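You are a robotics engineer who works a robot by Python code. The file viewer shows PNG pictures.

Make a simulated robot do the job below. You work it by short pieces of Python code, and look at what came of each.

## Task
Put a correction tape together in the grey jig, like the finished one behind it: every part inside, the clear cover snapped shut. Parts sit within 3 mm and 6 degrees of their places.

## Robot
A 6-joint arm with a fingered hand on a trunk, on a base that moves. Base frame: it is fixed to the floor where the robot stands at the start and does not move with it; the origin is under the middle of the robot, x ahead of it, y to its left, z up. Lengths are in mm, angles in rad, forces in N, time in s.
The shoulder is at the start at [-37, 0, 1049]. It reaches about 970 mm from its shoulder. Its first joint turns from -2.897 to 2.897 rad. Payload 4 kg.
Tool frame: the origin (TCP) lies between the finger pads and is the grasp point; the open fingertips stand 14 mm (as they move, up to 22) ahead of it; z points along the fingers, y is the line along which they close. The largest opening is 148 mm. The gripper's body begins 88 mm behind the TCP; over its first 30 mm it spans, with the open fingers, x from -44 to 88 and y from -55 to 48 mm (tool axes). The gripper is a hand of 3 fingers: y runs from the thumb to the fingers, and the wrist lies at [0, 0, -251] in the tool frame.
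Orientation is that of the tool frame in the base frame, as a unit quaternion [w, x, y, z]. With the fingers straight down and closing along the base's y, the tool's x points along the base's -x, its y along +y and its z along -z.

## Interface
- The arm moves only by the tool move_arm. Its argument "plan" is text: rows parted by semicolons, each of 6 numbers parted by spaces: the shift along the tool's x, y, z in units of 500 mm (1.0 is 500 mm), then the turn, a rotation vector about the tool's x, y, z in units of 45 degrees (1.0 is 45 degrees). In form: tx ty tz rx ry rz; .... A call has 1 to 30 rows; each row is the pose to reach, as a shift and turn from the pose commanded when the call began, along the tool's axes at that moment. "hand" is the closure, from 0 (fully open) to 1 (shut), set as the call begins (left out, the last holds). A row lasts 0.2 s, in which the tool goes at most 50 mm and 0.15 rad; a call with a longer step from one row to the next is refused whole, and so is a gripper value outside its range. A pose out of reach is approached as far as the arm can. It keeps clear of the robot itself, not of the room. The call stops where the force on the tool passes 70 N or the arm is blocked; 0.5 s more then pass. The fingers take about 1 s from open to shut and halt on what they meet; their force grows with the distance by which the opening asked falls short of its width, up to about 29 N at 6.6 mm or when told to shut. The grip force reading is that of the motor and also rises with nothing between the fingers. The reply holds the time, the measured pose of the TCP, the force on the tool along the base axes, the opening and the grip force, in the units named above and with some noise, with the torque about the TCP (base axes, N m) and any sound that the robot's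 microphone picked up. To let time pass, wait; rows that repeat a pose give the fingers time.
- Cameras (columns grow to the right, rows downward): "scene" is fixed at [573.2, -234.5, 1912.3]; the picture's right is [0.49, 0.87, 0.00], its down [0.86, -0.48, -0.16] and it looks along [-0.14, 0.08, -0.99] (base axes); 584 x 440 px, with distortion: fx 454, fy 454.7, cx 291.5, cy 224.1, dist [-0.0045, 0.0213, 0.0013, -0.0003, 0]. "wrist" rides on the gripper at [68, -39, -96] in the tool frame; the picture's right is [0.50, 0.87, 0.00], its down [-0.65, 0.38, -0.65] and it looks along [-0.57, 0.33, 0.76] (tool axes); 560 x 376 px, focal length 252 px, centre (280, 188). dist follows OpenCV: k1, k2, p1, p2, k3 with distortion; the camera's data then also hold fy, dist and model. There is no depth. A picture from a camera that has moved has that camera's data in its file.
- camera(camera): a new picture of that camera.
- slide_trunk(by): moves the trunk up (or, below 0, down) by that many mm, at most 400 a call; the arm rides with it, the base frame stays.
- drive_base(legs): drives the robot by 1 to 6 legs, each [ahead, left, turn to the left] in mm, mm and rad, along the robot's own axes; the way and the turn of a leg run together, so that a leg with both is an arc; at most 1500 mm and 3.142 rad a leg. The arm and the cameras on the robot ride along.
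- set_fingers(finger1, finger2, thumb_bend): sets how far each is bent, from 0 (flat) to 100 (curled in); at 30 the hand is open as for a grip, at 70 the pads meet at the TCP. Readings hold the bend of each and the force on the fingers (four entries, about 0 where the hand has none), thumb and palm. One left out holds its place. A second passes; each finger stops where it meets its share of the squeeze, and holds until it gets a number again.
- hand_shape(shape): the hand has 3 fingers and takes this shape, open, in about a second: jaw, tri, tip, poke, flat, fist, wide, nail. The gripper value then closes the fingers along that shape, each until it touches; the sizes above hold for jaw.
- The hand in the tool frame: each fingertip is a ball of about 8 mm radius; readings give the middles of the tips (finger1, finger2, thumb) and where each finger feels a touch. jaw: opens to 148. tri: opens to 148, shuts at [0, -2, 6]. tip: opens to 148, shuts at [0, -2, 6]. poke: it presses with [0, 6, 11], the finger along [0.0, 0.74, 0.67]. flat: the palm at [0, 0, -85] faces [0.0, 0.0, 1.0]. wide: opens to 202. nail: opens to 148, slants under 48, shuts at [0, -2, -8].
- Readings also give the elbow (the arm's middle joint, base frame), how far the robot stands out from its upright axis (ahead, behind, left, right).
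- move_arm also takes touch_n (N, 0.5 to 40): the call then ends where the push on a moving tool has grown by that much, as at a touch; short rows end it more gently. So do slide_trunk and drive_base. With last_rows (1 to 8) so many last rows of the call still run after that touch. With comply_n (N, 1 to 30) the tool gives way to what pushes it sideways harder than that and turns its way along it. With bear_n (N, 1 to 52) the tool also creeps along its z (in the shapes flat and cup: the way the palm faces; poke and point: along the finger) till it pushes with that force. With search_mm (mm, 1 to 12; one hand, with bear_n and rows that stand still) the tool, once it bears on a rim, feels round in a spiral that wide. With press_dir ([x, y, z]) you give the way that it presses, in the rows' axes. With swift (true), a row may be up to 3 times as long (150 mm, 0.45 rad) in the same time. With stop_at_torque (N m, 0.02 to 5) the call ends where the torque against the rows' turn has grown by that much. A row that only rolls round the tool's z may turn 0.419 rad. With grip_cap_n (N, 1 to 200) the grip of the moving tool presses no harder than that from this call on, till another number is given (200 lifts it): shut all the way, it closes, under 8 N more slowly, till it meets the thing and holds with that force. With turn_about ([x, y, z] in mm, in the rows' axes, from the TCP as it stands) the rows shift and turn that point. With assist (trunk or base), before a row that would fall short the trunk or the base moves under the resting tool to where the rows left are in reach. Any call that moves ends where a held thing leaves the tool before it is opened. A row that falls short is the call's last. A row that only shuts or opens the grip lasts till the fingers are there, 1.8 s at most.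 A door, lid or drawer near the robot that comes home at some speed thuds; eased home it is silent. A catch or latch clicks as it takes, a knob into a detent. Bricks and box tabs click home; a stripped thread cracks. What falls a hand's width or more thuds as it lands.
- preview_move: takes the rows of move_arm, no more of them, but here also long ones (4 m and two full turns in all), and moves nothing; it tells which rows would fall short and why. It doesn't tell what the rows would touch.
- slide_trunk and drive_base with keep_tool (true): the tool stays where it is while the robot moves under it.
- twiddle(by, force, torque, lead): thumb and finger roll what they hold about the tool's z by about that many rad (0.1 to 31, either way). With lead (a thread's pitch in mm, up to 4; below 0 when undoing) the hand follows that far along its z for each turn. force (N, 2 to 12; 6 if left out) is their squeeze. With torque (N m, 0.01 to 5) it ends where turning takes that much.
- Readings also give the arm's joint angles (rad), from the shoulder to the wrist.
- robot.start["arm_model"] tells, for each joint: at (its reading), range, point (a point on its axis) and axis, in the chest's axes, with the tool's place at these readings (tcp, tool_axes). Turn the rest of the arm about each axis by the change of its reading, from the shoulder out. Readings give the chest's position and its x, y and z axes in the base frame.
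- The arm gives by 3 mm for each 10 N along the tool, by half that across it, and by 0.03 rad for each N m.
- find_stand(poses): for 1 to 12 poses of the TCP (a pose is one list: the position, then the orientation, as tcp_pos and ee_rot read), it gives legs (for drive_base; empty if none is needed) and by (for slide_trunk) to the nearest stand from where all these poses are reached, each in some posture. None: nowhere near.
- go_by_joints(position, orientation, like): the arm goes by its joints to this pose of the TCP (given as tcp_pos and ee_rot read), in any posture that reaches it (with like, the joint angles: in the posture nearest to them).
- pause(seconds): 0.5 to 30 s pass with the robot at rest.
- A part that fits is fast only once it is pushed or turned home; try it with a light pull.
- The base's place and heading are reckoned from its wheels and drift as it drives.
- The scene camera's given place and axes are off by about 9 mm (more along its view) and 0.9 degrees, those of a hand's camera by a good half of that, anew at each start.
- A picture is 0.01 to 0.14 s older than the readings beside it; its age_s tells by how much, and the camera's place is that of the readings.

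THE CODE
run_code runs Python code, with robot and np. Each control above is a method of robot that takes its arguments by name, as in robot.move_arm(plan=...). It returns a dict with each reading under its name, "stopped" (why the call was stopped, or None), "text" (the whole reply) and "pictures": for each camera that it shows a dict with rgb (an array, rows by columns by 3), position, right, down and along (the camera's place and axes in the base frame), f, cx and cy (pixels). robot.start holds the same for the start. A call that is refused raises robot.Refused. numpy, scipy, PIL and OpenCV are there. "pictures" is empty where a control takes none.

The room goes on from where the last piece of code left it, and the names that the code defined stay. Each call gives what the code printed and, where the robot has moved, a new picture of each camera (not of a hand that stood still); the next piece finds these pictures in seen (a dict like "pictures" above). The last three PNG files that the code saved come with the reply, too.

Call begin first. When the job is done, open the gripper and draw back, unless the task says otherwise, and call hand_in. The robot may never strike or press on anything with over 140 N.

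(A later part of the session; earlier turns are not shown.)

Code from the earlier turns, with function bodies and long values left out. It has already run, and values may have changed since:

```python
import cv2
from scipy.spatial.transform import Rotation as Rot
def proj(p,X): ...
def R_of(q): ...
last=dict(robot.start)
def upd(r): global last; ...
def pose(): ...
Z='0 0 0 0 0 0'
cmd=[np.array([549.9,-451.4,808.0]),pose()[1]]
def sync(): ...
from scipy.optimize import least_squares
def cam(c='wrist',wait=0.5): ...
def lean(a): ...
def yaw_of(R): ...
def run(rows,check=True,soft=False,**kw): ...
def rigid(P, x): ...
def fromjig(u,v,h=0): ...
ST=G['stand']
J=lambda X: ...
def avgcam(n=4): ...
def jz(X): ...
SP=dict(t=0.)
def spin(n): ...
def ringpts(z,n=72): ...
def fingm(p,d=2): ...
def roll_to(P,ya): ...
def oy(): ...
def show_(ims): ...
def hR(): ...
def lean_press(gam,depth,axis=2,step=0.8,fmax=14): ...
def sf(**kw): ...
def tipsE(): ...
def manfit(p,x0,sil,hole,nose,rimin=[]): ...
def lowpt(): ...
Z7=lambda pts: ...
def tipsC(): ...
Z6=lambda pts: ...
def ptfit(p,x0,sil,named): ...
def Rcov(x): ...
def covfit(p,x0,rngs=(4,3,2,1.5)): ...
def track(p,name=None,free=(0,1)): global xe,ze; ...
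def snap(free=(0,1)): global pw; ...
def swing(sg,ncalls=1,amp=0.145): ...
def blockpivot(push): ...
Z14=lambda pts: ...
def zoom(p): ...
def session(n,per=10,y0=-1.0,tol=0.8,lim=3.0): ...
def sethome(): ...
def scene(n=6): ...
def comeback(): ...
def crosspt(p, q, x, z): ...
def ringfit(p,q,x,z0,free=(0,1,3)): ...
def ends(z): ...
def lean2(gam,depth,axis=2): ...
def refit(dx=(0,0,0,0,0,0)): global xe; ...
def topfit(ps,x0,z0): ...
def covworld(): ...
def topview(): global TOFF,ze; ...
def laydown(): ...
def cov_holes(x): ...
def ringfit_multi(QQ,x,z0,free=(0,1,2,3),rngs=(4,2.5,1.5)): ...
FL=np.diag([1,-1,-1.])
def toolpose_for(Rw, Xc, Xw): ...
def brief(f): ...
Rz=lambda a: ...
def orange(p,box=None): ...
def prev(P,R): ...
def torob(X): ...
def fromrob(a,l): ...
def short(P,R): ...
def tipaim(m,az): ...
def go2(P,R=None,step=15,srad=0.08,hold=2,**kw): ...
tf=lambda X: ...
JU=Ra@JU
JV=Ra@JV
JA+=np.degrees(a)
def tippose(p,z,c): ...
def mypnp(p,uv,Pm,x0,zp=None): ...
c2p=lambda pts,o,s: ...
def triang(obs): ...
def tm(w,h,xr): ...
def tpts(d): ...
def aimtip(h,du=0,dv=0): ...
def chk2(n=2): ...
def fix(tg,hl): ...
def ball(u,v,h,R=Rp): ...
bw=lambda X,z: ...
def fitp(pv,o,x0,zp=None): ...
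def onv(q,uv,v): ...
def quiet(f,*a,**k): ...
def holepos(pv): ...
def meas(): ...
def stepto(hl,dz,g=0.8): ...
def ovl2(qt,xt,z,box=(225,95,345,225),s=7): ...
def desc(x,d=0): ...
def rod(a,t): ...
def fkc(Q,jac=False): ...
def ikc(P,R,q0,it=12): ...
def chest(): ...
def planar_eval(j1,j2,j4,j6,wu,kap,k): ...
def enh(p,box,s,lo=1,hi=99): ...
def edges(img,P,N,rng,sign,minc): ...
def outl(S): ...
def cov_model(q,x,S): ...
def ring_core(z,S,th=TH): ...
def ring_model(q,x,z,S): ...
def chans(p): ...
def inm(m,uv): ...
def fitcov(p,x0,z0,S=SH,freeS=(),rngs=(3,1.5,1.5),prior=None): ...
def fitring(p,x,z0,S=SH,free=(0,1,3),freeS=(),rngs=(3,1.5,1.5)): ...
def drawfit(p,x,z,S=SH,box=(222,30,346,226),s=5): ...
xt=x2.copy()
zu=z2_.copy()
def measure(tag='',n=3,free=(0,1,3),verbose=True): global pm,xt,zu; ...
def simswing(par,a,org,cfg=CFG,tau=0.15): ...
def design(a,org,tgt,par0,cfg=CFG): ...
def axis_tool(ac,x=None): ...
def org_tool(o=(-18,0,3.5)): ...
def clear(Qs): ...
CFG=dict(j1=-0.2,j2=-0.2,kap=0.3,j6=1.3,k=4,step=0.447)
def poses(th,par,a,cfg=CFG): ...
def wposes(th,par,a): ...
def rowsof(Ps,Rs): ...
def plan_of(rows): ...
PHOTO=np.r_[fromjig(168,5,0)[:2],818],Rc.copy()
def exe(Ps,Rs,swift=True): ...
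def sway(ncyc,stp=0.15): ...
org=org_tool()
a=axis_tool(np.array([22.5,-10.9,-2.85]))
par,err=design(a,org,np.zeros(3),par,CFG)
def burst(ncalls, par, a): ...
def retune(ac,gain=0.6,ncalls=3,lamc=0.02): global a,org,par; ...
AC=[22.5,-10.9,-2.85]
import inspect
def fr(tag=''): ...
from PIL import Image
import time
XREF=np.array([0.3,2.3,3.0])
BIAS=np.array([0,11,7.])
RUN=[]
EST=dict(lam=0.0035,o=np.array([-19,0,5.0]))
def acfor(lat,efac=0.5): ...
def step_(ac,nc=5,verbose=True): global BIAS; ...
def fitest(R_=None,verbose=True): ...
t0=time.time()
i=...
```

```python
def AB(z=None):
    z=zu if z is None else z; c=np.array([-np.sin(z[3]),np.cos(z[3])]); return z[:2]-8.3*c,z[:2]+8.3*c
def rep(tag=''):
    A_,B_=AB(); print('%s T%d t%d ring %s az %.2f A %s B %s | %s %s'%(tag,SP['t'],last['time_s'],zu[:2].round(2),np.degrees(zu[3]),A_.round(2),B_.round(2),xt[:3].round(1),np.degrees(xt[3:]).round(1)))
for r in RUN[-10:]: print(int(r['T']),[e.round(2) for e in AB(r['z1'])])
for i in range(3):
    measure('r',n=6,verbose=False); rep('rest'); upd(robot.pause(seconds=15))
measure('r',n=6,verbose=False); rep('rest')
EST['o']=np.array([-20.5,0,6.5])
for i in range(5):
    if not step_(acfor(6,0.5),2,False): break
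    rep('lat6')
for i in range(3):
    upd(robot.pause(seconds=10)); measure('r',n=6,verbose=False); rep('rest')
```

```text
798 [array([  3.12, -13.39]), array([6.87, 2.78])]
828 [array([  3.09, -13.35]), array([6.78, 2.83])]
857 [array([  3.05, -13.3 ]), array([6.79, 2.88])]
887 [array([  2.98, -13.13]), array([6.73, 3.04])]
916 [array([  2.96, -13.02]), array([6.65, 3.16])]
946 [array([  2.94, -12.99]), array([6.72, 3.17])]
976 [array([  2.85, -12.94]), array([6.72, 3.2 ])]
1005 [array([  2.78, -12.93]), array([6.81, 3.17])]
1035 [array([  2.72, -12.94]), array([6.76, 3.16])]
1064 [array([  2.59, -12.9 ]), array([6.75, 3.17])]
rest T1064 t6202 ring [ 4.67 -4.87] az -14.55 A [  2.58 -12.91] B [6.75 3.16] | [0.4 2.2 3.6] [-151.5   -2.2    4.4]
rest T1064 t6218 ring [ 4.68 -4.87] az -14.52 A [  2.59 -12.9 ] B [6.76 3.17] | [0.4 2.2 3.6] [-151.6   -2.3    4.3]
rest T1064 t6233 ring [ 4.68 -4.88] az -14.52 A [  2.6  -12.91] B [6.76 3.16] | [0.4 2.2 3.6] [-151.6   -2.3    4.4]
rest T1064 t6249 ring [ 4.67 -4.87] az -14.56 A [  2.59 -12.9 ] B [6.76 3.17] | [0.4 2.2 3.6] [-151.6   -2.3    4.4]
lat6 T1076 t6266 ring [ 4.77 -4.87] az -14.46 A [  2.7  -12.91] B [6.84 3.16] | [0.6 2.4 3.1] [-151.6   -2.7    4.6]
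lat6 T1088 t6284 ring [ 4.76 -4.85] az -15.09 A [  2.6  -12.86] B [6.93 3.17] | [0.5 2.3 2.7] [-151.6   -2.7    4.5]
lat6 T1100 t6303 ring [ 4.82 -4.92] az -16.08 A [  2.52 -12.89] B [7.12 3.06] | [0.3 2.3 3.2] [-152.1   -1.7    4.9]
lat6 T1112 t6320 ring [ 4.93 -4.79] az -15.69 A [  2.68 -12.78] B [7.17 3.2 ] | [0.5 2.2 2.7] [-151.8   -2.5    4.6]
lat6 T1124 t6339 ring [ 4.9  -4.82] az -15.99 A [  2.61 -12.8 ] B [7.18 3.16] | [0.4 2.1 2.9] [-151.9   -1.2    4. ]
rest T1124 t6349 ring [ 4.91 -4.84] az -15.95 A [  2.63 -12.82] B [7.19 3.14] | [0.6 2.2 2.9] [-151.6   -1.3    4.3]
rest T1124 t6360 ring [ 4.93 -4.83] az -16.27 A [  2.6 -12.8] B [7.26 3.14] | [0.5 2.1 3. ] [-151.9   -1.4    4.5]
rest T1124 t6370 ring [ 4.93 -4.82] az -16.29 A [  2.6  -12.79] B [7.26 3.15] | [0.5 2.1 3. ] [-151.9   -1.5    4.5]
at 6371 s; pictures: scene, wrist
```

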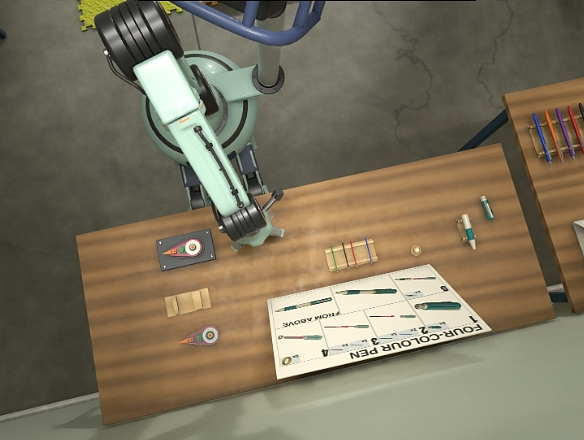

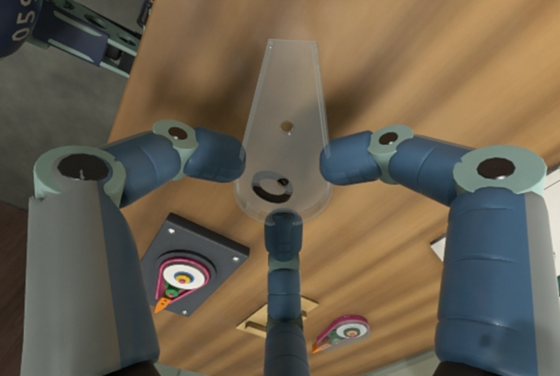

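```python
def covR(R=None): return (cmd[1] if R is None else R)@FL@Rcov(xt)
Rw=covR(); print('cover axis',np.degrees(np.arctan2(Rw[1,0],Rw[0,0])),'JA',JA, 'tool yaw',yaw_of(cmd[1]),last['joint angles'],cmd[0])
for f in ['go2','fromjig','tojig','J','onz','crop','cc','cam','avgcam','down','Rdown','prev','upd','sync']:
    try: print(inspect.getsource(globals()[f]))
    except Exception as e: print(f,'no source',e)
print(ST)
```

```text
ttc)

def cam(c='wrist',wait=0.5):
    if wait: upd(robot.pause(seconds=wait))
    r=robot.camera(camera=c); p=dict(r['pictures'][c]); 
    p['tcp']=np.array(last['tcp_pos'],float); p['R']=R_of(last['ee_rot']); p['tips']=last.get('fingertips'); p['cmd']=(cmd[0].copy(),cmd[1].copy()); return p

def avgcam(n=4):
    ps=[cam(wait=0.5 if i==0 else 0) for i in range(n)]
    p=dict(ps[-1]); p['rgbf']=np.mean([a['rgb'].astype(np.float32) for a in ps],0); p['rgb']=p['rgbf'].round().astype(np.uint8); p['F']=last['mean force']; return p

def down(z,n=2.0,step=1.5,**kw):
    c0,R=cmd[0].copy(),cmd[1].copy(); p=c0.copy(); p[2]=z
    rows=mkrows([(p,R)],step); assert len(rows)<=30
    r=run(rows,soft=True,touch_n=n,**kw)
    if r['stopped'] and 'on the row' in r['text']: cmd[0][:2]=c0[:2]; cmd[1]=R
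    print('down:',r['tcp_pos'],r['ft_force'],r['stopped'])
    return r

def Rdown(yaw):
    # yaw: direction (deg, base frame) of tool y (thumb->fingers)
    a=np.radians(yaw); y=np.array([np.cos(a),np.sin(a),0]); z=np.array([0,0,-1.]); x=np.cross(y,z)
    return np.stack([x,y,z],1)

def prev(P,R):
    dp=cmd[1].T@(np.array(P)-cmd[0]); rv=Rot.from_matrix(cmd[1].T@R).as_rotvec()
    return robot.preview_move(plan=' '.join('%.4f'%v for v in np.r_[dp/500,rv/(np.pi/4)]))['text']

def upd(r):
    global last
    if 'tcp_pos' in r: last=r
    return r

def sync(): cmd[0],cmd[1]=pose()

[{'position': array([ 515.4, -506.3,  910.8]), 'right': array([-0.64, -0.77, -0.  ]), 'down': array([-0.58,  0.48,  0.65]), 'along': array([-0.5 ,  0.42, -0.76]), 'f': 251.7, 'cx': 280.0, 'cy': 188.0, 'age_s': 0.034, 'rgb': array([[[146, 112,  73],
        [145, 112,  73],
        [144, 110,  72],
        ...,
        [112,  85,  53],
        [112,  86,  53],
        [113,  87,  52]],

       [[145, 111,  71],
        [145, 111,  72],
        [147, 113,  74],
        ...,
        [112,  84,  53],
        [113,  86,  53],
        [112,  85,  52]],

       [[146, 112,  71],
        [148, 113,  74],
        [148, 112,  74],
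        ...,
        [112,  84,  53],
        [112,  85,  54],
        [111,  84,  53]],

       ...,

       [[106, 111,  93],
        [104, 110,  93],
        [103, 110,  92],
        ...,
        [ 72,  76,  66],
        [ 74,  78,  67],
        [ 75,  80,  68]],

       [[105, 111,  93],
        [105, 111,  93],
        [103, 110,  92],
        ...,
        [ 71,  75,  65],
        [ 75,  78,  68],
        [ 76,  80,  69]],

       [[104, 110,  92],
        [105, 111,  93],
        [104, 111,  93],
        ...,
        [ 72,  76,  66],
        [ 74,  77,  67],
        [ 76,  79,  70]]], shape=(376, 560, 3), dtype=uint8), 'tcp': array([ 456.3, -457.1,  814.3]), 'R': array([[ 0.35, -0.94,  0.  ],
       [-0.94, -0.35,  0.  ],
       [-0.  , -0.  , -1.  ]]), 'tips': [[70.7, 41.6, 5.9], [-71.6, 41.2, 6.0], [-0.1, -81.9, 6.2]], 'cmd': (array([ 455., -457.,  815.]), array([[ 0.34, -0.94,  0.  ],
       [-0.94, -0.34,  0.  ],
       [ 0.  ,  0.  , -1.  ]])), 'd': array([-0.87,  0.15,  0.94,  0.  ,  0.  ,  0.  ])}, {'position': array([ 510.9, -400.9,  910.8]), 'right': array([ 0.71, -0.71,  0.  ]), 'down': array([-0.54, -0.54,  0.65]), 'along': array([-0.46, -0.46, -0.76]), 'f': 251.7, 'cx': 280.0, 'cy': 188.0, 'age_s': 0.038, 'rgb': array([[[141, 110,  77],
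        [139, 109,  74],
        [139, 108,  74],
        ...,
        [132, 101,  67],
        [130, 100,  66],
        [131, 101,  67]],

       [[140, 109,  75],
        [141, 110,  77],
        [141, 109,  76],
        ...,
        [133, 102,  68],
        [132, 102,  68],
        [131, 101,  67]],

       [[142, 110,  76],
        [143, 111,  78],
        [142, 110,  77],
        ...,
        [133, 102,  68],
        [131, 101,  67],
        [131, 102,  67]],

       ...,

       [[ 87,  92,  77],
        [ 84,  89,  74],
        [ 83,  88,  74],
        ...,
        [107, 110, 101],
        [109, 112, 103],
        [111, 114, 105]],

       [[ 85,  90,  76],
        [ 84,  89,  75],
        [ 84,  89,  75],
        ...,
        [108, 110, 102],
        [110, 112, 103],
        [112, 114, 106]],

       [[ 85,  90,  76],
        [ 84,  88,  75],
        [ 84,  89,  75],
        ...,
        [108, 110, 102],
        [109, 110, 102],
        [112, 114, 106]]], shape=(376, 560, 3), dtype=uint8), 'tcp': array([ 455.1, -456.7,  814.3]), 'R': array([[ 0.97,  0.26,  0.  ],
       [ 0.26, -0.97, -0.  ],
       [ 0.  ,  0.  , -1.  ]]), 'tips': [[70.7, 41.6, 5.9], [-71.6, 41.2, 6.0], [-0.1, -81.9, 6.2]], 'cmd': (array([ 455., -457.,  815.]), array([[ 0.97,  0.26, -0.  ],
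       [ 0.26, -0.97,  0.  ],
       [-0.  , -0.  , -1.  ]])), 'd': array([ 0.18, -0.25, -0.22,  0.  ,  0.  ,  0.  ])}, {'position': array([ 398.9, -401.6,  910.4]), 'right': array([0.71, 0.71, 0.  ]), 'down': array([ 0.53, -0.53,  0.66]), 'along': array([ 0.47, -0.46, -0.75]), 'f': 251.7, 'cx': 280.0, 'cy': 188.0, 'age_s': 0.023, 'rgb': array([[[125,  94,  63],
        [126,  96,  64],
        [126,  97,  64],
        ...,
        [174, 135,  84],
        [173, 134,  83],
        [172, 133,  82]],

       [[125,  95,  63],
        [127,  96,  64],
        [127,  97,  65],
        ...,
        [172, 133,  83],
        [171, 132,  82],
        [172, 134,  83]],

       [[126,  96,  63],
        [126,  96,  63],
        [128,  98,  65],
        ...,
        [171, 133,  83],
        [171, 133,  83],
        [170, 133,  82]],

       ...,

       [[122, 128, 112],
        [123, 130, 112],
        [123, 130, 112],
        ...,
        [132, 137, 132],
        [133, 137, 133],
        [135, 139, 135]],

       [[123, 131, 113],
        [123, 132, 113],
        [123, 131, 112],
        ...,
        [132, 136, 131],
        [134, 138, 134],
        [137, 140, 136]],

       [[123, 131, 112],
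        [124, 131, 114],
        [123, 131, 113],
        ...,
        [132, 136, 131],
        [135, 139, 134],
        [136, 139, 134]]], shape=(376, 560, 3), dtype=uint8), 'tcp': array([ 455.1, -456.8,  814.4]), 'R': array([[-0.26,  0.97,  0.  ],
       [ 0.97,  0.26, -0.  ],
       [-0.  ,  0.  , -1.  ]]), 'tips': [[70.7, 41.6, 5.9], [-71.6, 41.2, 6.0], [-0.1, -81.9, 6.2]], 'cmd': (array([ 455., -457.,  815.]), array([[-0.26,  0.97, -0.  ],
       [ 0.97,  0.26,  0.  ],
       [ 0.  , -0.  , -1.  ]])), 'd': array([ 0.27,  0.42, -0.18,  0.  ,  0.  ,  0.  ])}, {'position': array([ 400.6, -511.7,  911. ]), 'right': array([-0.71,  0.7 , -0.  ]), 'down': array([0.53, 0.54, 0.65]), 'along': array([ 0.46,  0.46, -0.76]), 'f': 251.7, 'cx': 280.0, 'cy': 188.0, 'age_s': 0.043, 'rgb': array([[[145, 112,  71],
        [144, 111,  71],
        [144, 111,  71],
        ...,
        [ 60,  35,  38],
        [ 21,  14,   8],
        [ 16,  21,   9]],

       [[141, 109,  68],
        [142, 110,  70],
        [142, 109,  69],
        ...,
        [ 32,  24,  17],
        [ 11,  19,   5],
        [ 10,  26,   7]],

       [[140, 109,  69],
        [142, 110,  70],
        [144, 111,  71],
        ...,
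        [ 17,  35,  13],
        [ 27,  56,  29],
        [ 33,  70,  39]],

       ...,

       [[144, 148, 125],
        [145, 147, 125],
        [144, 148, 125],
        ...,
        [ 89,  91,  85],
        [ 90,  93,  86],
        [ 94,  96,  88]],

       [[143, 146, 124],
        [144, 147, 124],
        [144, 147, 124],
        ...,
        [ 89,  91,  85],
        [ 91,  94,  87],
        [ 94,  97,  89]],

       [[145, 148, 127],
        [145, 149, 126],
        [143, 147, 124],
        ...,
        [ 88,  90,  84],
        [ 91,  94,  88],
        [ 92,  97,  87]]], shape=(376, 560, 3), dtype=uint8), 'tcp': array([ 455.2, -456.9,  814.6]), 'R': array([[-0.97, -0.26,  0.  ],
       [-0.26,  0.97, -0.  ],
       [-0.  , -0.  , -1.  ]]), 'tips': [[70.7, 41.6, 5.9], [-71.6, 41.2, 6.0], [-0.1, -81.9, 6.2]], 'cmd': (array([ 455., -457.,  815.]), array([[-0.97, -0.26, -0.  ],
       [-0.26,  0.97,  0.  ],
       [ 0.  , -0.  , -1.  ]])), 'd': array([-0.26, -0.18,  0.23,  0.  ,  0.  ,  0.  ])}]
at 6371 s; pictures: none, as the robot has not moved
```

```python
Rw=covR(); print('cover axis',np.degrees(np.arctan2(Rw[1,0],Rw[0,0])),'JA',JA, 'tool yaw',yaw_of(cmd[1]),last['joint angles'],cmd[0])
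def topv(p,u0,u1,v0,v1,z,s=6):
    U,V=np.meshgrid(np.arange(u0,u1,1/s),np.arange(v1,v0,-1/s)); ja=np.radians(JA); o=np.array(fromjig(0,0))[:2]
    X=np.c_[o[0]+U.ravel()*np.cos(ja)-V.ravel()*np.sin(ja),o[1]+U.ravel()*np.sin(ja)+V.ravel()*np.cos(ja),np.full(U.size,z)]
    uv=proj(p,X).astype(np.float32); im=cv2.remap(p['rgb'],uv[:,0].reshape(U.shape),uv[:,1].reshape(U.shape),cv2.INTER_CUBIC)
    for u in range(int(np.ceil(u0/10))*10,u1,10): cv2.line(im,(int((u-u0)*s),0),(int((u-u0)*s),12),(255,255,0),1); cv2.putText(im,str(u),(int((u-u0)*s)-10,26),0,0.4,(255,255,0),1)
    for v in range(int(np.ceil(v0/10))*10,v1,10): cv2.line(im,(0,int((v1-v)*s)),(12,int((v1-v)*s)),(255,255,0),1); cv2.putText(im,str(v),(14,int((v1-v)*s)+4),0,0.4,(255,255,0),1)
    return im
Image.fromarray(np.vstack([np.hstack([topv(ST[i+2*j],-110,30,-170,-90,771) for i in range(2)]) for j in range(2)])).save('stand.png')
```

```text
cover axis -74.14743067892323 JA 72.81654106362608 tool yaw -12.220033234530744 [-0.246, -0.126, 0.0, 2.258, 0.01, 0.831, 0.157] [ 376.8  -224.62  818.  ]
at 6371 s; pictures: stand.png
```

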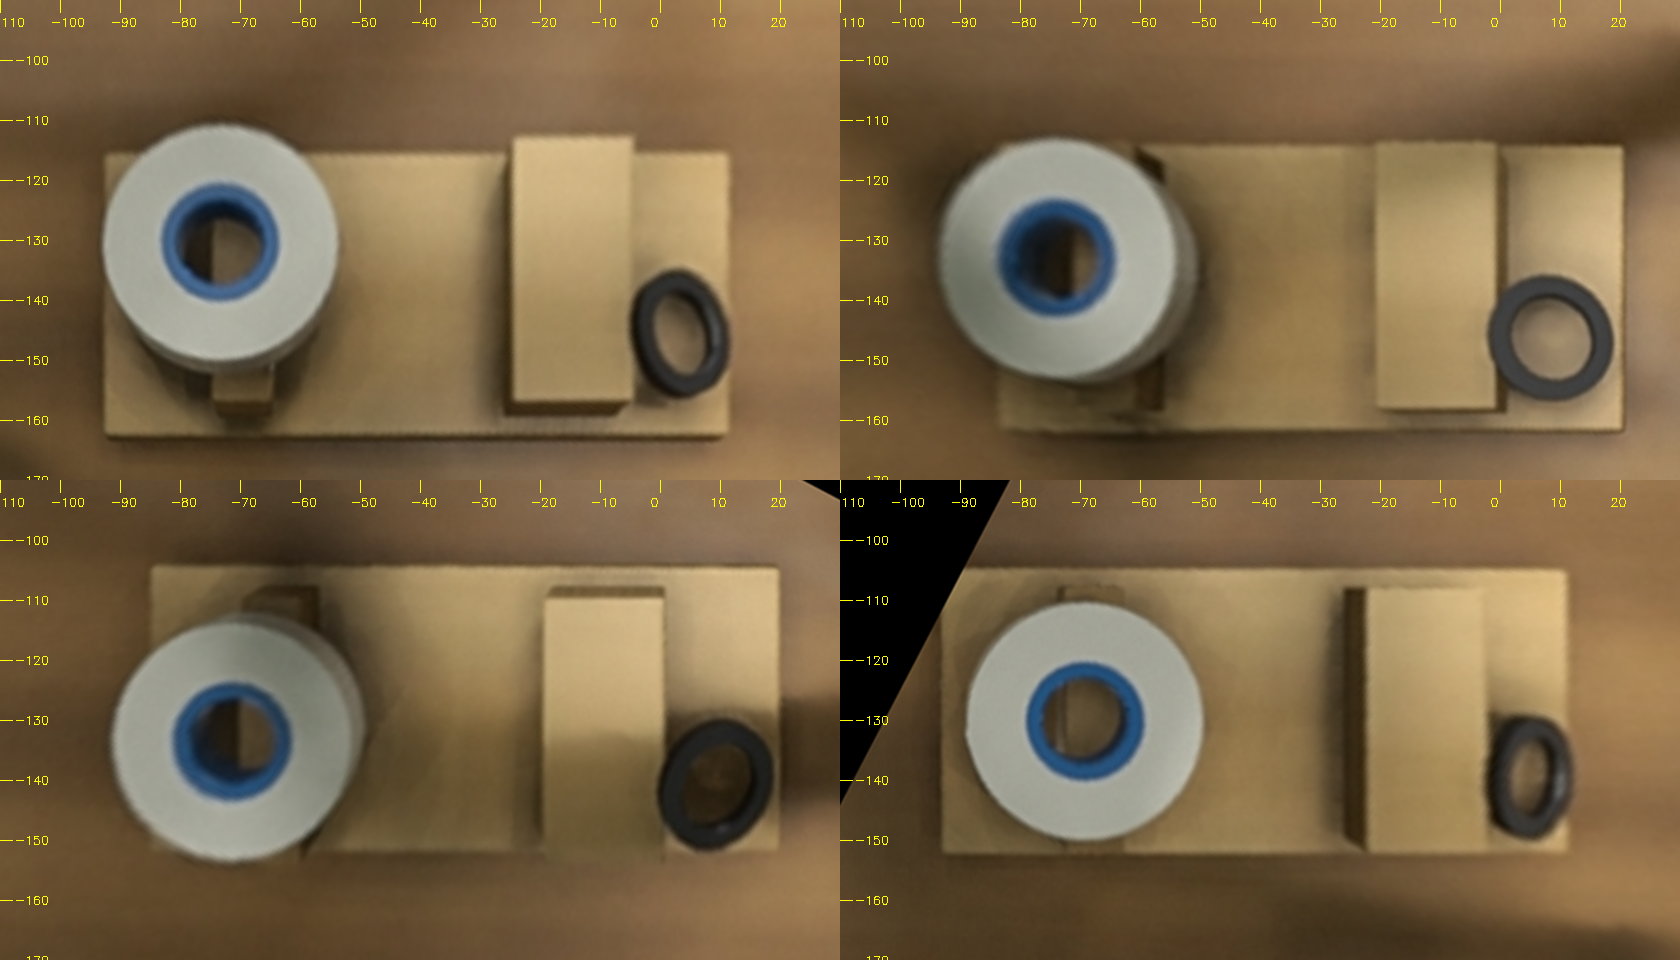

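```python
def ringW(P=None,R=None):
    P=cmd[0] if P is None else P; R=cmd[1] if R is None else R
    return P+R@FL@rigid(zu[None,:3],xt)[0]
def pose_ring(u,v,zc,ndir):
    # ring centre at jig (u,v), height zc, ring normal heading ndir (deg, base), cover level
    Rc_=Rot.from_rotvec([0,0,np.radians(ndir)-zu[3]]).as_matrix(); R=Rc_@Rcov(xt).T@FL
    X=fromjig(u,v); X[2]=zc; return X-R@FL@rigid(zu[None,:3],xt)[0],R
P,R=pose_ring(9,-133,805,JA+180); print(P,prev(P,R))
go2([cmd[0][0],cmd[0][1],830],step=15); go2([P[0],P[1],830],R,step=25); go2(P,R,step=10)
P,R=pose_ring(9,-133,790,JA+180); go2(P,R,step=5)
pp=avgcam(3); Image.fromarray(topv(pp,-110,50,-180,-80,771)).save('stand.png'); print(J(ringW()),last['joint angles'])
```

```text
[ 468.27 -413.63  804.01] every row is in reach
fingertips at the last pose, as now bent (base frame): [[490.0, -403.0, 812.0], [469.0, -442.0, 810.0], [443.0, -403.0, 811.0]]
[   9. -133.  790.] [0.202, 0.208, 0.0, 1.869, 0.161, 0.869, -0.096]
at 6377 s; pictures: scene, wrist, stand.png
```

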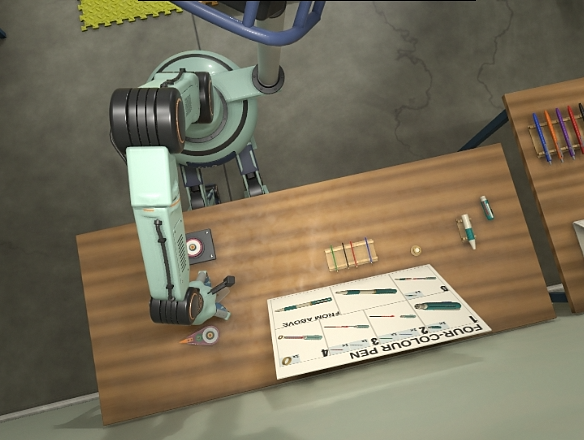

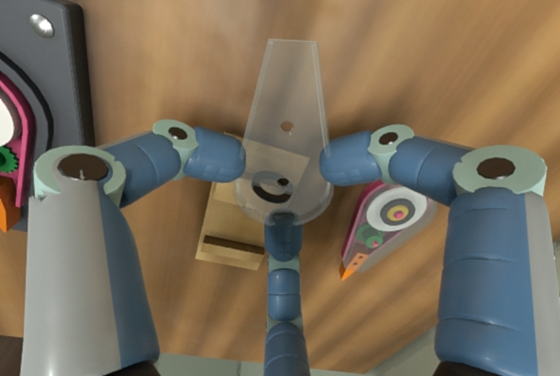

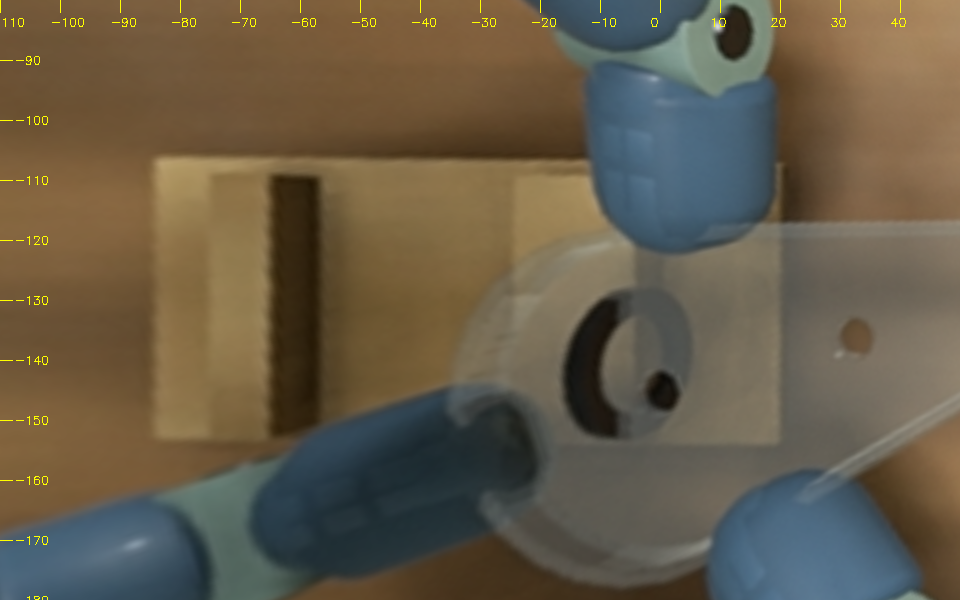

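```python
P,R=pose_ring(4,-131,777,JA+180); go2(P,R,step=2,touch_n=1.5); print(last['stopped'],J(ringW(*pose())))
measure('pre',n=4); rep('pre'); X0=(xt.copy(),zu.copy())
r=go2(cmd[0]-9*JU,step=0.4,touch_n=1.0,hold=0); print(last['stopped'],J(ringW(*pose())),last['ft_force'])
def fj(): 
    F=np.array(last['mean force']); return np.array([F@JU,F@JV,F[2]]).round(2)
sync(); upd(robot.pause(seconds=1)); print(fj(),last['finger forces'])
def lean(d,F,ncalls=1):
    for i in range(ncalls):
        upd(robot.move_arm(plan=';'.join([Z]*30),bear_n=F,press_dir=list((cmd[1].T@d).round(4)))); R_=cmd[1].copy(); sync(); cmd[1]=R_
        if last['stopped']: print(last['text']); break
    print('t',last['time_s'],J(ringW(*pose())),fj(),last['finger forces'])
lean(-JU,1.5); measure('lean',n=4); rep('lean'); show_([drawfit(pm,xt,zu)])
```

```text
None [   2.1 -133.9  776.8]
pre t1124 hand [0.51 2.   3.18] [-152.    -3.9    4.3] [65, 3, 24] 0.37 | ring 4.77 -5.05 az -16.9 59 0.37 | f [2.8, 1.6, 2.9]
pre T1124 t6379 ring [ 4.77 -5.05] az -16.86 A [  2.37 -12.99] B [7.18 2.9 ] | [0.5 2.  3.2] [-152.    -3.9    4.3]
Traceback (most recent call last):
  File "code370", line 3, in <module>
    r=go2(cmd[0]-9*JU,step=0.4,touch_n=1.0,hold=0); print(last['stopped'],J(ringW(*pose())),last['ft_force'])
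          ~~~~~~^~~~~
ValueError: operands could not be broadcast together with shapes (3,) (2,)
at 6379 s; pictures: scene, wrist
```

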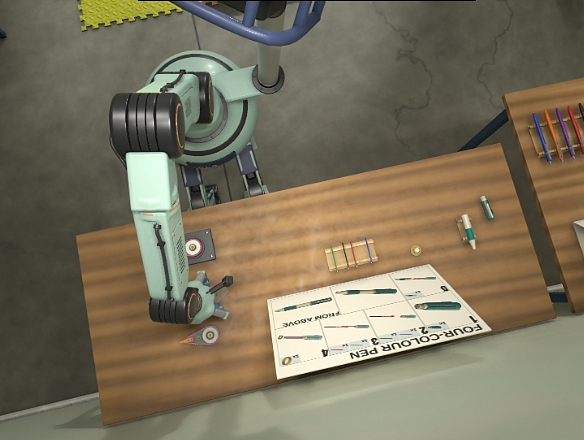

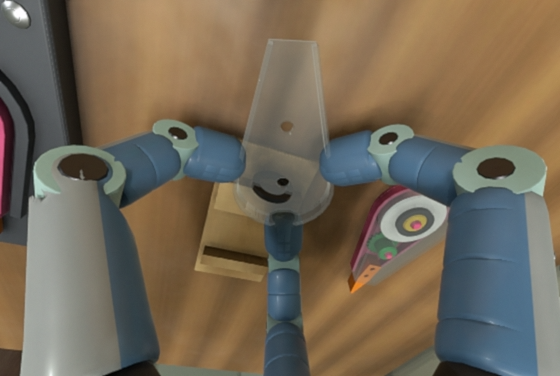

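```python
U3=np.r_[JU,0]; V3=np.r_[JV,0]
print(cmd[0],pose()[0],np.degrees(Rot.from_matrix(cmd[1].T@pose()[1]).as_rotvec()).round(2)); upd(robot.pause(seconds=0.5)); sync()
r=go2(cmd[0]-8*U3,step=0.4,touch_n=1.0,hold=0); print(last['stopped'],J(ringW(*pose())),last['ft_force'])
def fj(): 
    F=np.array(last['mean force']); return np.array([F@U3,F@V3,F[2]]).round(2)
upd(robot.pause(seconds=1)); sync(); print(fj(),last['finger forces'])
def lean(d,F,ncalls=1):
    for i in range(ncalls):
        upd(robot.move_arm(plan=';'.join([Z]*30),bear_n=F,press_dir=[float(e) for e in (cmd[1].T@d).round(4)])); sync()
        if last['stopped']: print(last['text']); break
    print('t',last['time_s'],J(ringW(*pose())),fj(),last['finger forces'])
if r['stopped']: lean(-U3,1.5)
measure('lean',n=4); rep('lean'); show_([drawfit(pm,xt,zu)])
```

```text
[ 464.88 -417.81  776.01] [ 467.1 -420.4  775.8] [ 0.04 -0.02 -0.47]
Traceback (most recent call last):
  File "code371", line 3, in <module>
    r=go2(cmd[0]-8*U3,step=0.4,touch_n=1.0,hold=0); print(last['stopped'],J(ringW(*pose())),last['ft_force'])
  File "code286", line 15, in go2
    r=run(rows+[rows[-1]]*(hold if k1==n else 0),**kw)
  File "code26", line 18, in run
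    raise Halt(r['text'])
Halt: time_s: 6383.9
tcp_pos: [462.5, -426.9, 775.0]
ee_rot: [-0.031, 0.859, 0.511, 0.027]
ft_force: [0.8, 0.8, 0.3]
torque: [0.02, -0.03, 0.01]
gripper_width: 36.8
gripper_force: 2.4
shape: nail
bend: [65.0, 66.0, 51.0]
finger forces: [3.1, 1.2, 0.0, 0.1, 3.0, 0.1]
fingertips: [[21.1, 12.1, -8.1], [-21.5, 11.7, -9.2], [-0.1, -29.2, -8.1]]
touch: [[20.6, 10.2, -8.0], [-19.5, 10.3, -8.6], [0.6, -24.7, -7.9]]
joint angles: [0.227, 0.23, 0.0, 1.881, 0.171, 0.84, -0.131]
elbow: [226.2, -298.2, 1235.8]
joints allow a turn about the tool's z of: [3.142, -2.793]
trunk travel left (down, up): [-71.0, 245.0]
robot x, y, heading: [72.4, -227.1, -0.291]
stands out: [494.0, 316.0, 356.0, 260.0]
chest position: [15.4, -209.0, 924.3]
chest axes: [[0.933, -0.2784, -0.2281], [0.2859, 0.9583, -0.0001], [0.2186, -0.0651, 0.9736]]
stops so far: 1, the hardest at 78 N
stopped in row 18: the force on the tool changed by as much as was asked; the commanded pose now lies on the row's line, as far along as the tool got
at 6384 s; pictures: scene, wrist
```

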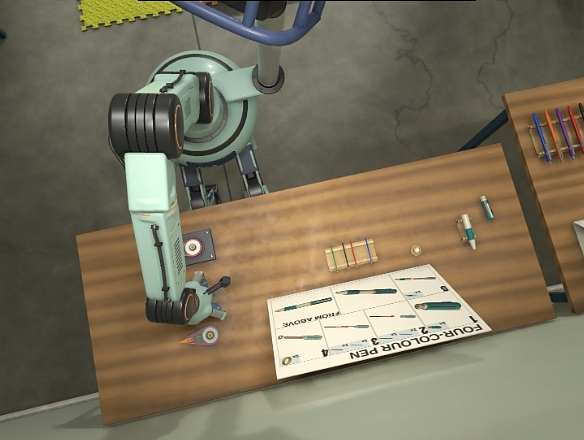

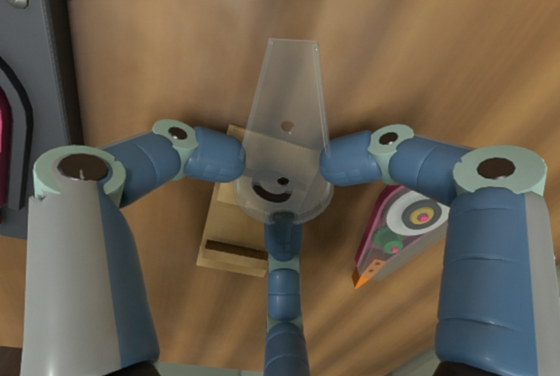

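```python
def fj(): 
    F=np.array(last['mean force']); return np.array([F@U3,F@V3,F[2]]).round(2)
upd(robot.pause(seconds=1)); sync(); print(J(ringW()),fj(),last['finger forces'],last['fingertips'])
def lean(d,F,ncalls=1):
    for i in range(ncalls):
        upd(robot.move_arm(plan=';'.join([Z]*30),bear_n=F,press_dir=[float(e) for e in (cmd[1].T@d).round(4)])); sync()
        if last['stopped']: print(last['text']); break
    print('t',last['time_s'],J(ringW(*pose())),fj(),last['finger forces'],last['fingertips'])
measure('touch',n=4); im0=drawfit(pm,xt,zu)
lean(-U3,1.5)
measure('lean',n=4); rep('lean'); show_([im0,drawfit(pm,xt,zu)])
```

```text
[  -5.2 -131.4  776. ] [ 0.96 -0.02 -0.06] [3.2, 1.3, 0.1, 0.1, 2.9, 0.0] [[21.1, 12.1, -8.1], [-21.5, 11.7, -9.2], [-0.1, -29.2, -8.1]]
touch t1124 hand [0.67 1.99 2.91] [-151.9   -3.1    3.8] [66, 4, 24] 0.37 | ring 4.71 -5.07 az -16.1 60 0.27 | f [3.2, 1.4, 3.0]
t 6391.6 [  -5.  -131.4  775.7] [ 0.71 -0.09 -0.19] [3.2, 1.2, 0.0, 0.1, 3.0, 0.1] [[21.1, 12.1, -8.1], [-21.5, 11.7, -9.2], [-0.1, -29.2, -8.1]]
lean t1124 hand [0.68 1.99 2.91] [-151.9   -3.1    3.7] [66, 4, 24] 0.39 | ring 4.72 -5.07 az -16.0 60 0.26 | f [3.1, 1.3, 3.1]
lean T1124 t6392 ring [ 4.72 -5.07] az -15.96 A [  2.44 -13.05] B [7.   2.91] | [0.7 2.  2.9] [-151.9   -3.1    3.7]
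at 6392 s; pictures: scene, wrist, s6.png
```

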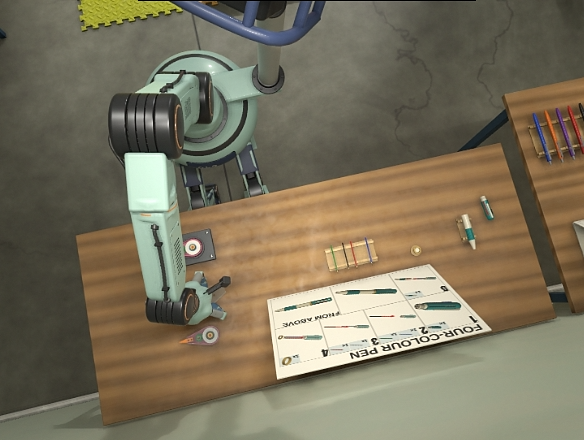

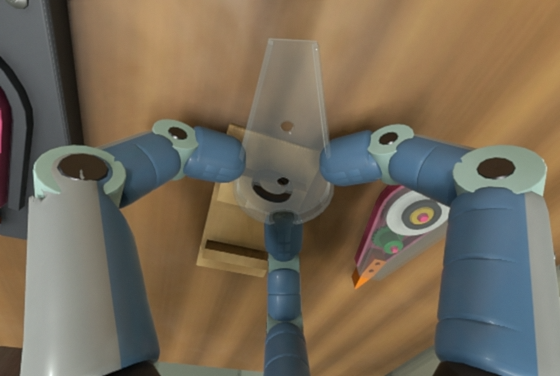

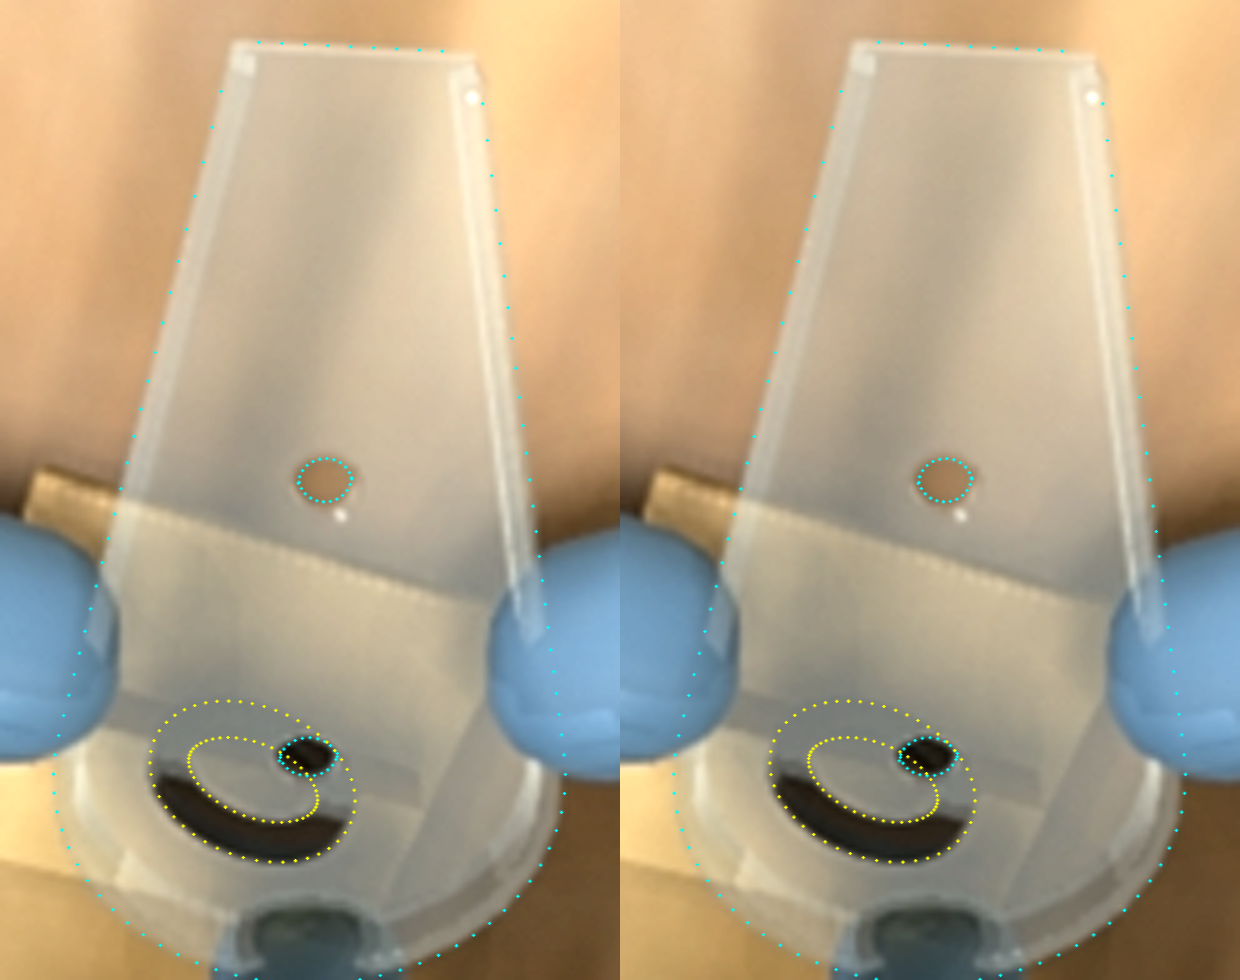

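```python
def nudge(d,target,stp=0.15,nmax=14):
    for i in range(nmax):
        F=-np.array(last['mean force'])@d
        if F>=target: break
        run([np.r_[cmd[1].T@(d*stp)/500,0,0,0]]*3,soft=True); upd(robot.pause(seconds=0.6))
    print('nudged',i,fj(),last['finger forces'])
nudge(-U3,2.3)
for i in range(5):
    measure('lean',n=5,verbose=False); rep('lean %s'%fj())
    if i<4: upd(robot.pause(seconds=25))
```

```text
nudged 5 [ 2.78 -0.65  0.44] [4.3, 1.4, 0.0, 0.1, 3.5, 0.0]
lean [ 3.   -0.33  0.38] T1124 t6399 ring [ 4.69 -5.07] az -16.14 A [  2.38 -13.04] B [7.   2.91] | [1.3 2.2 3. ] [-151.8   -2.9    2.5]
lean [ 2.79 -0.38  0.6 ] T1124 t6424 ring [ 4.65 -5.05] az -15.83 A [  2.39 -13.04] B [6.92 2.93] | [1.2 2.2 2.8] [-151.9   -2.6    1.8]
lean [ 2.13 -0.26  1.15] T1124 t6450 ring [ 4.63 -5.06] az -15.34 A [  2.43 -13.06] B [6.82 2.95] | [1.4 2.2 2.8] [-151.8   -2.2    1.7]
lean [ 2.37 -0.89  1.09] T1124 t6475 ring [ 4.63 -5.09] az -16.25 A [  2.3  -13.05] B [6.95 2.88] | [1.4 2.3 2.8] [-151.8   -2.4    1.5]
lean [ 2.08 -0.67  1.03] T1124 t6501 ring [ 4.62 -5.07] az -15.67 A [  2.37 -13.06] B [6.86 2.92] | [1.4 2.3 2.8] [-151.8   -2.3    1.5]
at 6501 s; pictures: scene, wrist
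```

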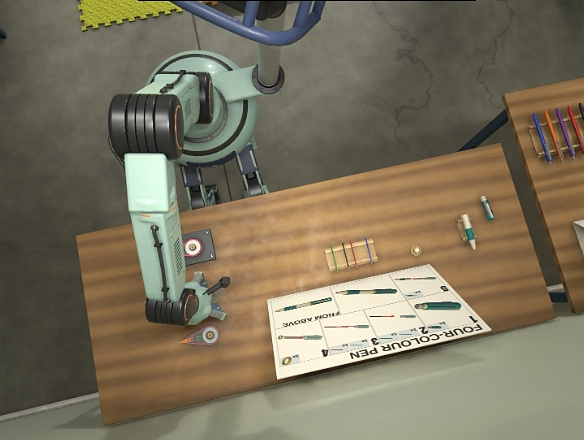

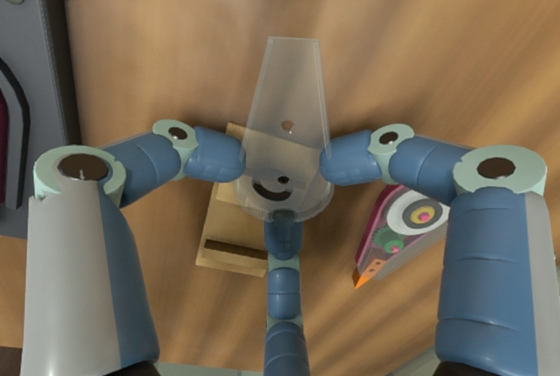

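```python
sync(); go2(cmd[0]+4*U3,step=1); go2([cmd[0][0],cmd[0][1],828],step=8); upd(robot.pause(seconds=0.5)); sync()
go2([PHOTO[0][0],PHOTO[0][1],828],PHOTO[1],step=25); go2(*PHOTO,step=10); upd(robot.pause(seconds=0.5)); print(pose()[0]-cmd[0],np.degrees(Rot.from_matrix(cmd[1].T@pose()[1]).as_rotvec()).round(2))
measure('ph',n=6); rep('back')
def axfor(w):
    r=zu[:3]-EST['o']; a_=r/np.linalg.norm(r)-np.r_[w,0]/np.linalg.norm(w); return a_/np.linalg.norm(a_)
ac=axfor([0,1]); w=retune(ac,ncalls=2); print(ac,a,par,w); res=simswing(par,a,org); print(res[0],res[2].min(0).round(2),res[2].max(0).round(2),clear(res[3])[1:])
```

```text
[ 1.6  -0.18 -0.7 ] [0.06 0.01 0.37]
ph t1124 hand [0.95 2.05 2.64] [-151.8   -0.7    3.1] [69, 1, 24] 0.37 | ring 4.85 -4.85 az -16.0 83 0.33 | f [3.6, 1.7, 3.3]
back T1124 t6509 ring [ 4.85 -4.85] az -15.97 A [  2.57 -12.83] B [7.14 3.13] | [0.9 2.  2.6] [-151.8   -0.7    3.1]
[ 0.61 -0.77 -0.21] [ 0.91  0.39 -0.16] [ 0.81  1.92 -0.12] [-9.74  3.78  5.41]
[-19.45  14.34  -1.39] [-0.22 -0.9   0.    1.46 -0.14  0.68 -0.53] [-0.22  0.56  0.    2.38 -0.05  1.9  -0.2 ] (array([ 40.53,  51.4 , 111.98]), array([206.7, 109.9,  43.3]))
at 6509 s; pictures: scene, wrist
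```

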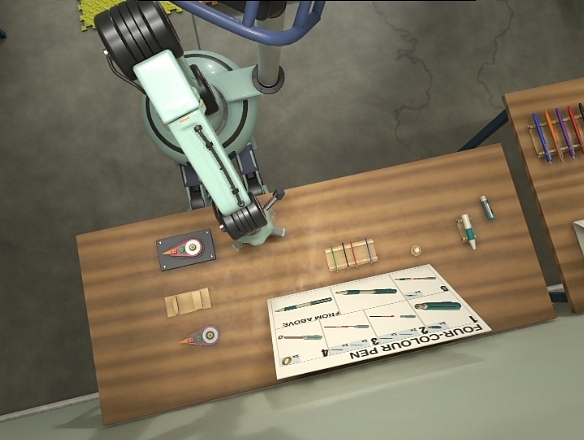

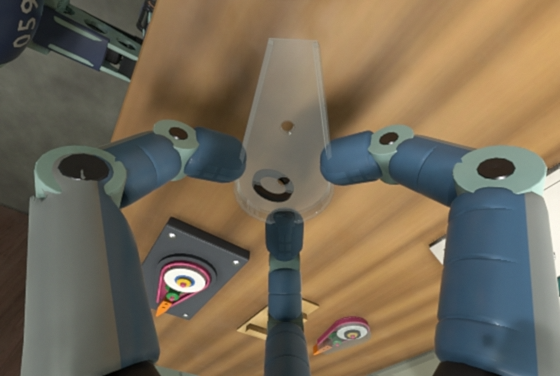

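```python
def series(n=14,gap=0.0):
    out=[]; t0=last['time_s']
    for i in range(n):
        p=cam(wait=0 if i<8 else 1.0); p['rgbf']=p['rgb'].astype(np.float32); out.append(p)
    return out
ok,ts=burst(2,par,a); tE=last['time_s']; print(ts)
ser=[]
for i in range(24):
    if i>=10: upd(robot.pause(seconds=0.5 if i<18 else 2))
    r=robot.camera(camera='wrist'); p=dict(r['pictures']['wrist']); p['tcp']=np.array(last['tcp_pos'],float); p['R']=R_of(last['ee_rot']); p['rgbf']=p['rgb'].astype(np.float32); p['t']=r.get('time_s',last['time_s'])-tE; p['cmd']=(cmd[0].copy(),cmd[1].copy()); ser.append(p)
measure('s',n=6); rep('after')
for p in ser:
    x=fitcov(p,xt,zu,rngs=(1.5,1.5))[0]; z=fitring(p,x,zu,rngs=(1.5,1.5))[0]; z2=fitring(p,xt,zu,rngs=(1.5,1.5))[0]
    print(round(p['t'],2),z[:2].round(3),AB(z)[1].round(2),'| fixed cover',z2[:2].round(3),x[:3].round(2))
```

```text
[(30, 7.2), (30, 7.0)]
s t1136 hand [0.55 2.06 2.77] [-151.8   -1.1    3.4] [69, 5, 24] 0.43 | ring 5.40 -4.81 az -17.4 83 0.33 | f [3.0, 2.0, 3.3]
after T1136 t6543 ring [ 5.4  -4.81] az -17.38 A [  2.92 -12.73] B [7.88 3.11] | [0.5 2.1 2.8] [-151.8   -1.1    3.4]
0.0 [ 5.37 -4.79] [7.77 3.16] | fixed cover [ 5.48 -4.89] [0.46 2.11 2.85]
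0.0 [ 5.39 -4.75] [7.77 3.21] | fixed cover [ 5.48 -4.88] [0.46 2.14 2.85]
0.0 [ 5.41 -4.74] [7.79 3.21] | fixed cover [ 5.47 -4.89] [0.44 2.15 2.82]
0.0 [ 5.36 -4.76] [7.75 3.19] | fixed cover [ 5.46 -4.89] [0.44 2.12 2.82]
0.0 [ 5.39 -4.74] [7.8 3.2] | fixed cover [ 5.47 -4.89] [0.42 2.13 2.8 ]
0.0 [ 5.4  -4.76] [7.78 3.19] | fixed cover [ 5.48 -4.88] [0.46 2.12 2.83]
0.0 [ 5.38 -4.76] [7.76 3.19] | fixed cover [ 5.47 -4.89] [0.43 2.12 2.82]
0.0 [ 5.34 -4.75] [7.74 3.2 ] | fixed cover [ 5.46 -4.88] [0.43 2.12 2.83]
0.0 [ 5.35 -4.79] [7.76 3.15] | fixed cover [ 5.48 -4.89] [0.43 2.09 2.81]
0.0 [ 5.4  -4.79] [7.79 3.16] | fixed cover [ 5.48 -4.89] [0.46 2.11 2.81]
0.5 [ 5.39 -4.79] [7.86 3.13] | fixed cover [ 5.41 -4.82] [0.53 2.08 2.79]
1.0 [ 5.38 -4.74] [7.83 3.19] | fixed cover [ 5.4 -4.8] [0.54 2.11 2.82]
1.5 [ 5.33 -4.81] [7.83 3.11] | fixed cover [ 5.4  -4.83] [0.54 2.08 2.85]
2.1 [ 5.33 -4.76] [7.79 3.16] | fixed cover [ 5.39 -4.8 ] [0.54 2.1  2.87]
2.6 [ 5.39 -4.79] [7.86 3.14] | fixed cover [ 5.41 -4.81] [0.55 2.08 2.81]
3.1 [ 5.38 -4.76] [7.83 3.17] | fixed cover [ 5.4  -4.81] [0.56 2.11 2.86]
3.6 [ 5.37 -4.77] [7.82 3.16] | fixed cover [ 5.39 -4.81] [0.57 2.11 2.87]
4.1 [ 5.38 -4.78] [7.82 3.16] | fixed cover [ 5.39 -4.81] [0.57 2.1  2.85]
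6.1 [ 5.38 -4.78] [7.85 3.14] | fixed cover [ 5.41 -4.82] [0.53 2.09 2.81]
8.1 [ 5.4  -4.75] [7.85 3.18] | fixed cover [ 5.41 -4.81] [0.55 2.12 2.83]
10.1 [ 5.35 -4.76] [7.8  3.17] | fixed cover [ 5.4 -4.8] [0.54 2.09 2.83]
12.1 [ 5.42 -4.75] [7.86 3.18] | fixed cover [ 5.41 -4.8 ] [0.54 2.11 2.81]
14.1 [ 5.37 -4.75] [7.84 3.17] | fixed cover [ 5.4  -4.81] [0.55 2.12 2.86]
16.1 [ 5.37 -4.74] [7.81 3.19] | fixed cover [ 5.4 -4.8] [0.55 2.11 2.85]
at 6543 s; pictures: scene, wrist
```

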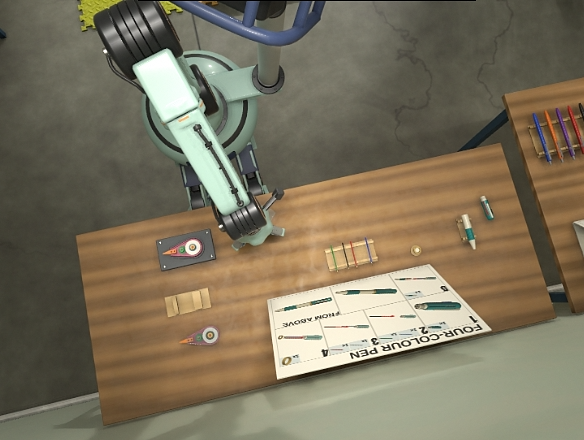

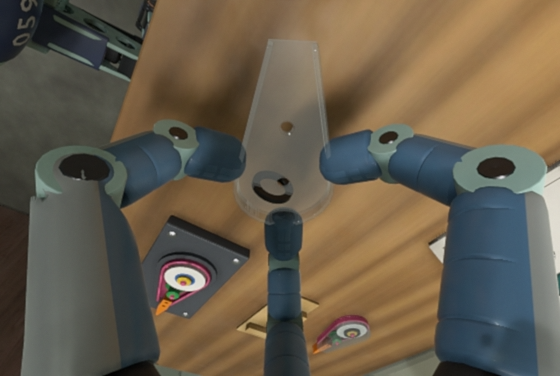

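```python
def axw(g,azmax=0.27):
    r=zu[:3]-EST['o']; w_=np.array([np.cos(np.radians(g)),np.sin(np.radians(g)),0]); n_=np.array([w_[1],-w_[0],0])
    # axis with in-plane drift along g, as little drift along z as the swing allows
    best=None
    for ps in np.radians(np.arange(-100,100,0.25)):
        for az_ in np.linspace(-azmax,0,10):
            a_=np.r_[np.sqrt(1-az_**2)*np.array([np.cos(ps),np.sin(ps)]),az_]; v=r-(r@a_)*a_
            if v@w_>0:
                c=abs(v@n_)*5+abs(v[2])*0.5-0.1*v@w_
                if best is None or c<best[0]: best=(c,a_,v)
    return best[1],best[2]
par0=par.copy()
for g in (15,30,50):
    ac,v=axw(g); w=retune(ac,ncalls=3); res=simswing(par,a,org)
    print(g,ac.round(2),v.round(1),a.round(2),par.round(2),res[0].round(1),res[2].min(0).round(2),res[2].max(0).round(2),[e.round(0) for e in clear(res[3])[1:]])
```

```text
15 [ 0.19 -0.94 -0.27] [23.6  6.4 -5.4] [ 0.63  0.74 -0.25] [ 0.79  1.92 -0.36] [-13.1  13.4   1.3] [-0.22 -0.88  0.    1.48 -0.03  0.7  -1.14] [-0.21  0.54  0.    2.35  0.11  1.88 -0.56] [array([ 46.,  57., 117.]), array([213., 114.,  46.])]
30 [ 0.44 -0.86 -0.27] [18.1 10.4 -3.8] [ 0.81  0.54 -0.23] [ 0.8   1.92 -0.29] [-13.1  14.5   1.5] [-0.22 -0.88  0.    1.48 -0.07  0.7  -0.84] [-0.21  0.54  0.    2.36  0.06  1.88 -0.31] [array([ 45.,  55., 116.]), array([210., 112.,  44.])]
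50 [ 0.71 -0.65 -0.27] [ 9.  10.7 -2.2] [ 0.95  0.23 -0.22] [ 0.8   1.94 -0.22] [-12.6  15.9   1.6] [-0.22 -0.89  0.    1.49 -0.12  0.69 -0.44] [-0.21  0.55  0.    2.39  0.    1.89  0.03] [array([ 43.,  55., 117.]), array([203., 107.,  41.])]
at 6543 s; pictures: none, as the robot has not moved
```

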